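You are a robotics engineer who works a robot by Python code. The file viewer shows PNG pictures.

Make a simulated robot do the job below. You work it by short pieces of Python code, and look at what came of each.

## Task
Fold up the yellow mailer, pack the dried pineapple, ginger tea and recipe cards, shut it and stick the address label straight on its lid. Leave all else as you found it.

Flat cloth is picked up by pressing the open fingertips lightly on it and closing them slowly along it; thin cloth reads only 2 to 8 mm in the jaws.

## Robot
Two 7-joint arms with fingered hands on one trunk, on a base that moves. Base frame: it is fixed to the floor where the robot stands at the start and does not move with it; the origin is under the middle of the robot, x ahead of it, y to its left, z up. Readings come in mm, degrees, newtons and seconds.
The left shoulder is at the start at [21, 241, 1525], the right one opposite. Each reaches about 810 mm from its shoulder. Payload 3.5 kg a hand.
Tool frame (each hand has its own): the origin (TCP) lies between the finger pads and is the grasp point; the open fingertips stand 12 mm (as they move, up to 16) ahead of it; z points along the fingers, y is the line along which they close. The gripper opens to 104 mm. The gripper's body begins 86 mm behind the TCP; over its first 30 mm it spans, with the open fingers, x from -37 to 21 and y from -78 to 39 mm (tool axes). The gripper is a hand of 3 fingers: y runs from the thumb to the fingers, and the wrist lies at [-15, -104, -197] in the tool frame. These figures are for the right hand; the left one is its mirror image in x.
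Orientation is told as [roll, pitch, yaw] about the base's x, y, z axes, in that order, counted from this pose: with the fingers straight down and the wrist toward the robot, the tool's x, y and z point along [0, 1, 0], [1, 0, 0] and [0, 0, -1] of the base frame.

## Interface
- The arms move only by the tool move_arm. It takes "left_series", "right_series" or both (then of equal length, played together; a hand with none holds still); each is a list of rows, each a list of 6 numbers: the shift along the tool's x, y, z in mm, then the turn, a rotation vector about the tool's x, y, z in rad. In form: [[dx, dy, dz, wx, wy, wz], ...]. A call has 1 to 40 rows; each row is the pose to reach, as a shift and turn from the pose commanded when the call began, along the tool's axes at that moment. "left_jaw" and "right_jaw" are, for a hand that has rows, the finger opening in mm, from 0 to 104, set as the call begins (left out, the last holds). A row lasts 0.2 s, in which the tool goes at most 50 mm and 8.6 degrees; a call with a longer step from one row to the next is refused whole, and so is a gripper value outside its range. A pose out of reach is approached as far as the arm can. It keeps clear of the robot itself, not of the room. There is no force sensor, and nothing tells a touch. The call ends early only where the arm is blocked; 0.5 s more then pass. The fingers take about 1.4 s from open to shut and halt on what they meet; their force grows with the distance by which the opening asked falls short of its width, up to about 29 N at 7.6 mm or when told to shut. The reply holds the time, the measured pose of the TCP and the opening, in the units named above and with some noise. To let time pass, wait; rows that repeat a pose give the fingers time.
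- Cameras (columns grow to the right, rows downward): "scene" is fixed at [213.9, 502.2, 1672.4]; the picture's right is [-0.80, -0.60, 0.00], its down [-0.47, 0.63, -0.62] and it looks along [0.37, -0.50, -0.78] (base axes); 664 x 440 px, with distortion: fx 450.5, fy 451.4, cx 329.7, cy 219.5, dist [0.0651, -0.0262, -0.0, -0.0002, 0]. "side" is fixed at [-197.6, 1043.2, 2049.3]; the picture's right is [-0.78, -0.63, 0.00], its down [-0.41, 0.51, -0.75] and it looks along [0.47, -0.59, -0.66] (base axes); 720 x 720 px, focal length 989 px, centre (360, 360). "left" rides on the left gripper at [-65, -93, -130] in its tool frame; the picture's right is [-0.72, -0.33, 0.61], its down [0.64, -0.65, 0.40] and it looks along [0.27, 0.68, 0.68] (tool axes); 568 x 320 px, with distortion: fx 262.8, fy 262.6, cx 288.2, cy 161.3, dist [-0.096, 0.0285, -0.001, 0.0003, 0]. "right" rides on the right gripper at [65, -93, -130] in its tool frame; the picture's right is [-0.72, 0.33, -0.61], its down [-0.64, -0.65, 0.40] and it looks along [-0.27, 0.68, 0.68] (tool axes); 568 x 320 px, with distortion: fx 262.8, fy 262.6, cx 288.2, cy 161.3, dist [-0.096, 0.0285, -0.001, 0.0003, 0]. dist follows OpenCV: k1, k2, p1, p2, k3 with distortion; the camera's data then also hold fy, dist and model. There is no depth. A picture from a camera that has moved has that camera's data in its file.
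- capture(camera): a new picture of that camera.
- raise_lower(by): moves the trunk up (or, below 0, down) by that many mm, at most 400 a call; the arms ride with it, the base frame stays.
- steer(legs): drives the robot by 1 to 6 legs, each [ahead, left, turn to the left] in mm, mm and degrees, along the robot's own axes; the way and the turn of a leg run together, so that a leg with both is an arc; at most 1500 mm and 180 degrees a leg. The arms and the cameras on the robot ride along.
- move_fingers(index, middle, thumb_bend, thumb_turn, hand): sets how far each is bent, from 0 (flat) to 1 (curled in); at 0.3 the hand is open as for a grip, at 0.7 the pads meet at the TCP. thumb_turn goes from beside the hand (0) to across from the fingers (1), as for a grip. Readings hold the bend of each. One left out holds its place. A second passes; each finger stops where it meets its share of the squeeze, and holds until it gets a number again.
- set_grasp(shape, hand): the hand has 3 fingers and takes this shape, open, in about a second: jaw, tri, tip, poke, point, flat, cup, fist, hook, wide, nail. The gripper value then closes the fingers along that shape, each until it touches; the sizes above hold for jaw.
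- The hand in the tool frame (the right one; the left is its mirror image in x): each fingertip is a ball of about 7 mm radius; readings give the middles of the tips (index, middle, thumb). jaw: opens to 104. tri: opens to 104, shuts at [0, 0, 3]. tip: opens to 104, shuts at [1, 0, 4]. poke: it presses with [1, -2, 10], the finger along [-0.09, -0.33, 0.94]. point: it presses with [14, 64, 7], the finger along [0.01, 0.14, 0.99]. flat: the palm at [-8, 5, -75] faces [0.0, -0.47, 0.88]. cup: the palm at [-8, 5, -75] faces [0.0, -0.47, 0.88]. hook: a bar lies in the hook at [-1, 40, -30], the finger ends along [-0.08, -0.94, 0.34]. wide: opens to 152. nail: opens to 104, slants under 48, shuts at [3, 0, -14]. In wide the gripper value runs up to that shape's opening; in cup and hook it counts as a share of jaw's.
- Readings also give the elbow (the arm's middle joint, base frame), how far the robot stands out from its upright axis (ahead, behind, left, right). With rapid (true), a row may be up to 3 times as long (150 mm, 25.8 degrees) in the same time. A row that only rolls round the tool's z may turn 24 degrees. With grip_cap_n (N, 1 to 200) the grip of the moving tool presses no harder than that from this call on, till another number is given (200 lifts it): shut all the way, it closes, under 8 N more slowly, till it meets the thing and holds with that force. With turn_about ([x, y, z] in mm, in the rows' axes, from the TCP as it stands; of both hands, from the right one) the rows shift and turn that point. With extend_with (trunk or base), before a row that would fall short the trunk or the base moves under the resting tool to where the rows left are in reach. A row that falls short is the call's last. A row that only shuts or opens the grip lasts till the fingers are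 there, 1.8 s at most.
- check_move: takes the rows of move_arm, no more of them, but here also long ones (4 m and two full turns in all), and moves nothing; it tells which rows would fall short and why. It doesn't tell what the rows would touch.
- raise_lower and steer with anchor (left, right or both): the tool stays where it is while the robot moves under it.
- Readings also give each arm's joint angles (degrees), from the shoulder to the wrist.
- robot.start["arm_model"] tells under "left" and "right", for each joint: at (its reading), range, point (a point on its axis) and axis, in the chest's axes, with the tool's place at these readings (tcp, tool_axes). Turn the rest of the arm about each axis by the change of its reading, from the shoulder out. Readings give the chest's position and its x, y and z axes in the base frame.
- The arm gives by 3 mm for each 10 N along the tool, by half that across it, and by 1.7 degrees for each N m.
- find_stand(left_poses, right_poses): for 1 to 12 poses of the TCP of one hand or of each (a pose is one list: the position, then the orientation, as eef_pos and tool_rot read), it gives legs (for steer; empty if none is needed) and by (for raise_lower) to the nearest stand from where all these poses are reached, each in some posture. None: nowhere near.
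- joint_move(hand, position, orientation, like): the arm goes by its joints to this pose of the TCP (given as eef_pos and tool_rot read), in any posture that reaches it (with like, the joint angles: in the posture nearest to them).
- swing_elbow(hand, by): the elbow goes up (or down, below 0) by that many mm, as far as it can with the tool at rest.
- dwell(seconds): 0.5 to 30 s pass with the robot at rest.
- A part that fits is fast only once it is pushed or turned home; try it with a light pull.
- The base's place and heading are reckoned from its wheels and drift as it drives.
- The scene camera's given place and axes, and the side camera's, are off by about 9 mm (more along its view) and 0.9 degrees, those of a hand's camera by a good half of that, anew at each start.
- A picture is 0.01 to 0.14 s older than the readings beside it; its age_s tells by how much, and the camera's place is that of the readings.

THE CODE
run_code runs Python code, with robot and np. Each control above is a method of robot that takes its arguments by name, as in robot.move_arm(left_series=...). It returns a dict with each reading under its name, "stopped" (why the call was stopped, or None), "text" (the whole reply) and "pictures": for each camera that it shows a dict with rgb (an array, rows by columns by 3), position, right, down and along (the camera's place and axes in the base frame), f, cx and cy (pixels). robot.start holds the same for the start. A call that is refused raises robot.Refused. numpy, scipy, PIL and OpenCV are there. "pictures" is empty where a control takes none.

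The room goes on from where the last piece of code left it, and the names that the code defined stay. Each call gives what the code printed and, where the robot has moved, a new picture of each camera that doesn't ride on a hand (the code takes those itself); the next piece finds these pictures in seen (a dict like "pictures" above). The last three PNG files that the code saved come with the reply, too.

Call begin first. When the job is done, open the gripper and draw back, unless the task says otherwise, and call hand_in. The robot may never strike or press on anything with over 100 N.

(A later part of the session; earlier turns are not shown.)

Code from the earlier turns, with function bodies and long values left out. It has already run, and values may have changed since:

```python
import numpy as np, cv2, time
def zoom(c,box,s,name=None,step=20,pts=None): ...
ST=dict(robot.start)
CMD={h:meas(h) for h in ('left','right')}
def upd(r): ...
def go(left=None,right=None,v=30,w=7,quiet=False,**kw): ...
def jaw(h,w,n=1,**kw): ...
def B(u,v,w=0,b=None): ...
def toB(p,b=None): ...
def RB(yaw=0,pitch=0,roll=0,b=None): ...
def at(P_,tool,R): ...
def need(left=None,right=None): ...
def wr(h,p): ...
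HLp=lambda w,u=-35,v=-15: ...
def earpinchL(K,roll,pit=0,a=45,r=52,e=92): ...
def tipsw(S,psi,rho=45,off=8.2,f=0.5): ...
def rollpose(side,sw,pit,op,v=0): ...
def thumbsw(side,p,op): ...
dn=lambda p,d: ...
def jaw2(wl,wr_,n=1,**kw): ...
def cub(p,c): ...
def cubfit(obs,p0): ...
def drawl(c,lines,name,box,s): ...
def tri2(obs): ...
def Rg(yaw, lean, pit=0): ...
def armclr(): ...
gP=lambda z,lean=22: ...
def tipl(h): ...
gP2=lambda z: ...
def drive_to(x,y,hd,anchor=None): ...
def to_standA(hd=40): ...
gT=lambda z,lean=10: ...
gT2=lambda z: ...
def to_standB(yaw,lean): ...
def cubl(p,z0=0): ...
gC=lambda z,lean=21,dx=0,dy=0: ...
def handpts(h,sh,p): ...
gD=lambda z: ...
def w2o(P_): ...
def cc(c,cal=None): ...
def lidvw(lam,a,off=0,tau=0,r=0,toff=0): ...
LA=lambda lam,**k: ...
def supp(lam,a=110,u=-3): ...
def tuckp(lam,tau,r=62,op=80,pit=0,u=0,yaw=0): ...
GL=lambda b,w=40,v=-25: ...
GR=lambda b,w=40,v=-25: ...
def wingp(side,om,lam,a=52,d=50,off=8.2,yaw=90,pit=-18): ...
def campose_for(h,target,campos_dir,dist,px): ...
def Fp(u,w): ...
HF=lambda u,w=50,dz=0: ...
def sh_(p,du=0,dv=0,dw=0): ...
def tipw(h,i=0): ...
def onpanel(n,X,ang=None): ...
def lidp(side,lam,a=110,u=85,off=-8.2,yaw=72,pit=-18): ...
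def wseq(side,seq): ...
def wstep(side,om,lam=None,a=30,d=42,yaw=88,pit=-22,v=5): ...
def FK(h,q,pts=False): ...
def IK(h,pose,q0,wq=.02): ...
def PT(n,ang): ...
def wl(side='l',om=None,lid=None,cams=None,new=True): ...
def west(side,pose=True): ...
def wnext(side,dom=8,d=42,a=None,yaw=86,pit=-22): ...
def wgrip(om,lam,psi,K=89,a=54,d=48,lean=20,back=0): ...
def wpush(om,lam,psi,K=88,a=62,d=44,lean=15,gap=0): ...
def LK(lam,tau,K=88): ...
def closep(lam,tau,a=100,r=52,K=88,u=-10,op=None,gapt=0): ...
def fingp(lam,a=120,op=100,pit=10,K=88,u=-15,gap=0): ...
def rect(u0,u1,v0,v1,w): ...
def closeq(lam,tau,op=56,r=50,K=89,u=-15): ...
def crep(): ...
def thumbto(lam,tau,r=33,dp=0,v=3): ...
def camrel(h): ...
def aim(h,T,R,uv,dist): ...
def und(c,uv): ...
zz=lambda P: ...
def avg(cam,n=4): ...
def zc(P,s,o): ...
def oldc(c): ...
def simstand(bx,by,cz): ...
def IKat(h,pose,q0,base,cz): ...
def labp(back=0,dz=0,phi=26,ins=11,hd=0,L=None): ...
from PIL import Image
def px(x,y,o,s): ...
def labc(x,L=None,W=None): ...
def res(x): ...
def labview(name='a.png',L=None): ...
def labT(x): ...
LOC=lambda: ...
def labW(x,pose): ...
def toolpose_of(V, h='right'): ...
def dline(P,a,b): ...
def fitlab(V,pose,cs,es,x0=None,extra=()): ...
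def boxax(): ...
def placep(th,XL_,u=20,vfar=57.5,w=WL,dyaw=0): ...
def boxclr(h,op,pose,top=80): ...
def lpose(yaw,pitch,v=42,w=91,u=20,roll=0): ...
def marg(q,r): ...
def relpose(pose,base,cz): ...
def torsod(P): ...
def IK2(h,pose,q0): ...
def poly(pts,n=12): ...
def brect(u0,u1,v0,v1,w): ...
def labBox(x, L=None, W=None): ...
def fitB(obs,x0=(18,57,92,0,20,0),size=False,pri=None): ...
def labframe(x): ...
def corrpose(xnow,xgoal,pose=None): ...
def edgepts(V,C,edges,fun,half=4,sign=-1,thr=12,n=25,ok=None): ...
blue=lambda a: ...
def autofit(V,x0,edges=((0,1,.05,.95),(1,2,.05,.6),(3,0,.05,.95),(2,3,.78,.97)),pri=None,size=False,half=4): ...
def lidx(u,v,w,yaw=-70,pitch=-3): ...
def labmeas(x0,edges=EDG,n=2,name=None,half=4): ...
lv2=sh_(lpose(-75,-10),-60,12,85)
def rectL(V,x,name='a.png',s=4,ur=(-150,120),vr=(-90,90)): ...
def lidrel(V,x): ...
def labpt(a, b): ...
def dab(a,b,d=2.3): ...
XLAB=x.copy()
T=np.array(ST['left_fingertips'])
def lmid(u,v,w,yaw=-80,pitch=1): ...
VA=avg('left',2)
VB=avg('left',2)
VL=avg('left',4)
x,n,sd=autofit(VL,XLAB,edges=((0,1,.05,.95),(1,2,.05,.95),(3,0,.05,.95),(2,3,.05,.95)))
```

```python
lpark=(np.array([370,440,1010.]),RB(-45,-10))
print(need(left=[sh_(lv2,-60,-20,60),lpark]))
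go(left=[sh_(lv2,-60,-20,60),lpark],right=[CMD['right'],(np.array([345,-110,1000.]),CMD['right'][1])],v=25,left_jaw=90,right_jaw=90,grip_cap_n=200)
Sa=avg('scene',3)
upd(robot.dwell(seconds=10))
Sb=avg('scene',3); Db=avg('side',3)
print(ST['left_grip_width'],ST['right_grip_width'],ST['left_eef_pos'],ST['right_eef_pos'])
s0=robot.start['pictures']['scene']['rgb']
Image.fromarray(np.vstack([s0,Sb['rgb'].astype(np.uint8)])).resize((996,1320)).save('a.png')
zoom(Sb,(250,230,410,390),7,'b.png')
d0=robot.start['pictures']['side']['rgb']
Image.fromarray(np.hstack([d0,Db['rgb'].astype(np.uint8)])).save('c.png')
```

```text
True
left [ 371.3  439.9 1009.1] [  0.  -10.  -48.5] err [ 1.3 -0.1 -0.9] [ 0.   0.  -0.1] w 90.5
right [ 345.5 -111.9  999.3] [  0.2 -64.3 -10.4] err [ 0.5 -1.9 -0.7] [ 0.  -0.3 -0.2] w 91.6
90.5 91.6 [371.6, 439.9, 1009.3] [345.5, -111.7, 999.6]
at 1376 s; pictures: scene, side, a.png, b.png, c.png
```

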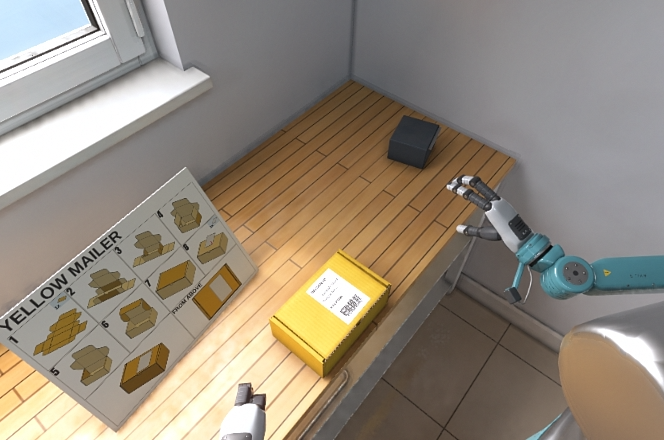

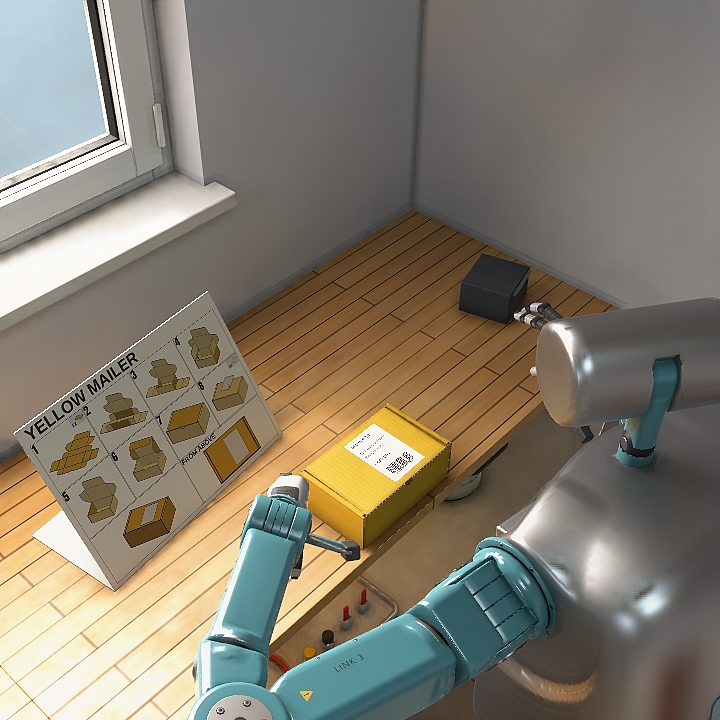

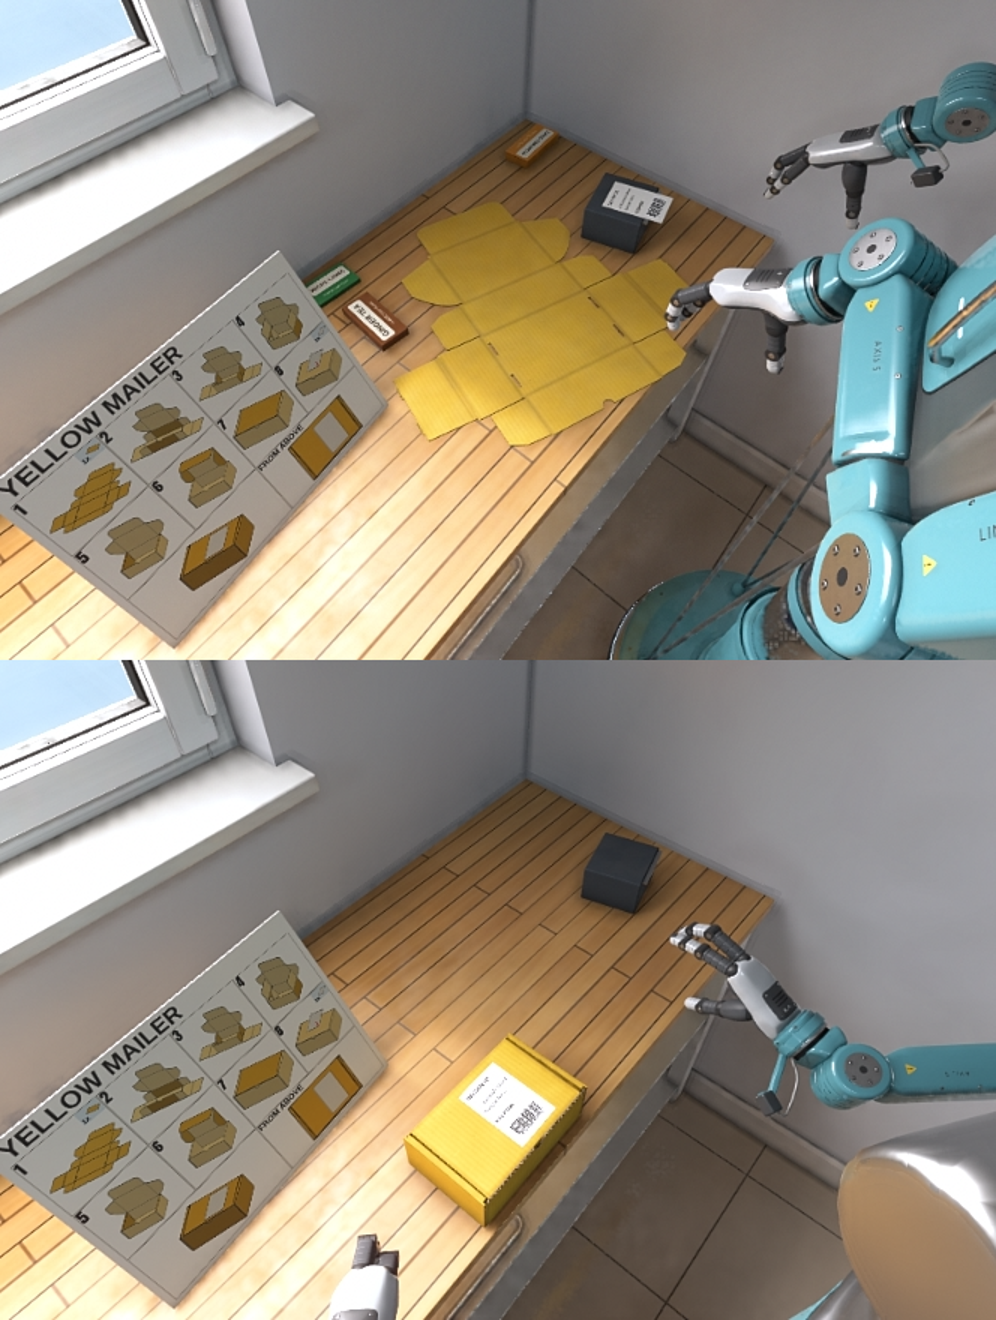

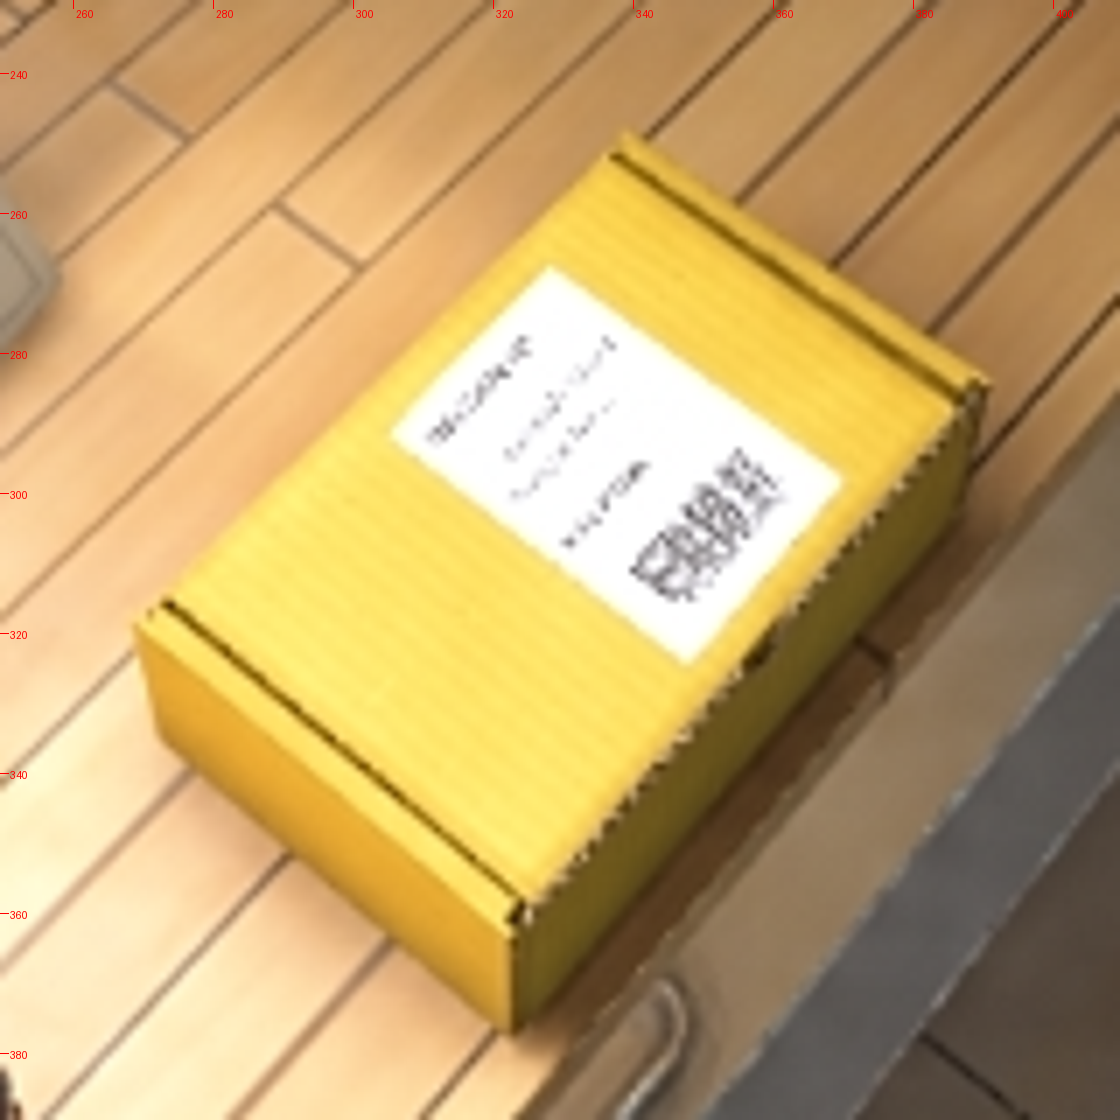

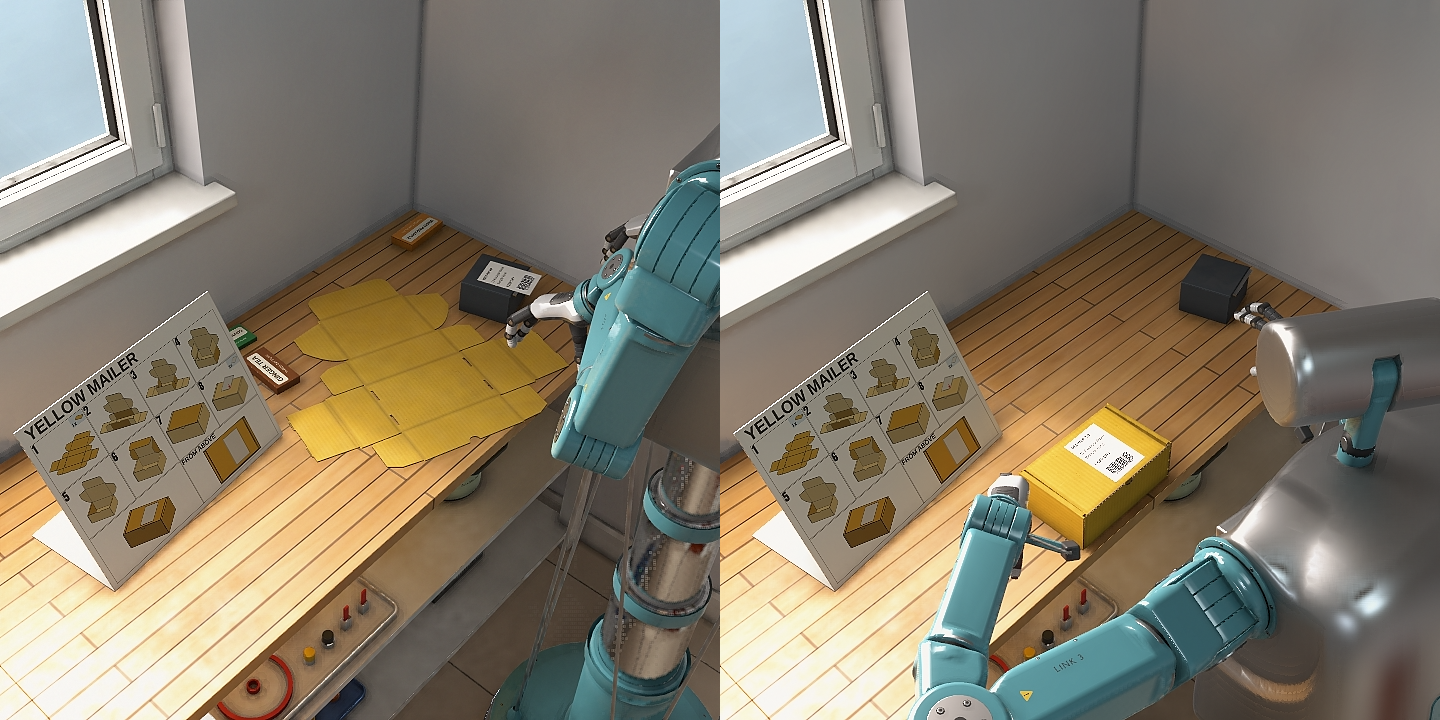

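Request:
hand_in()

```text
Handed in.
```

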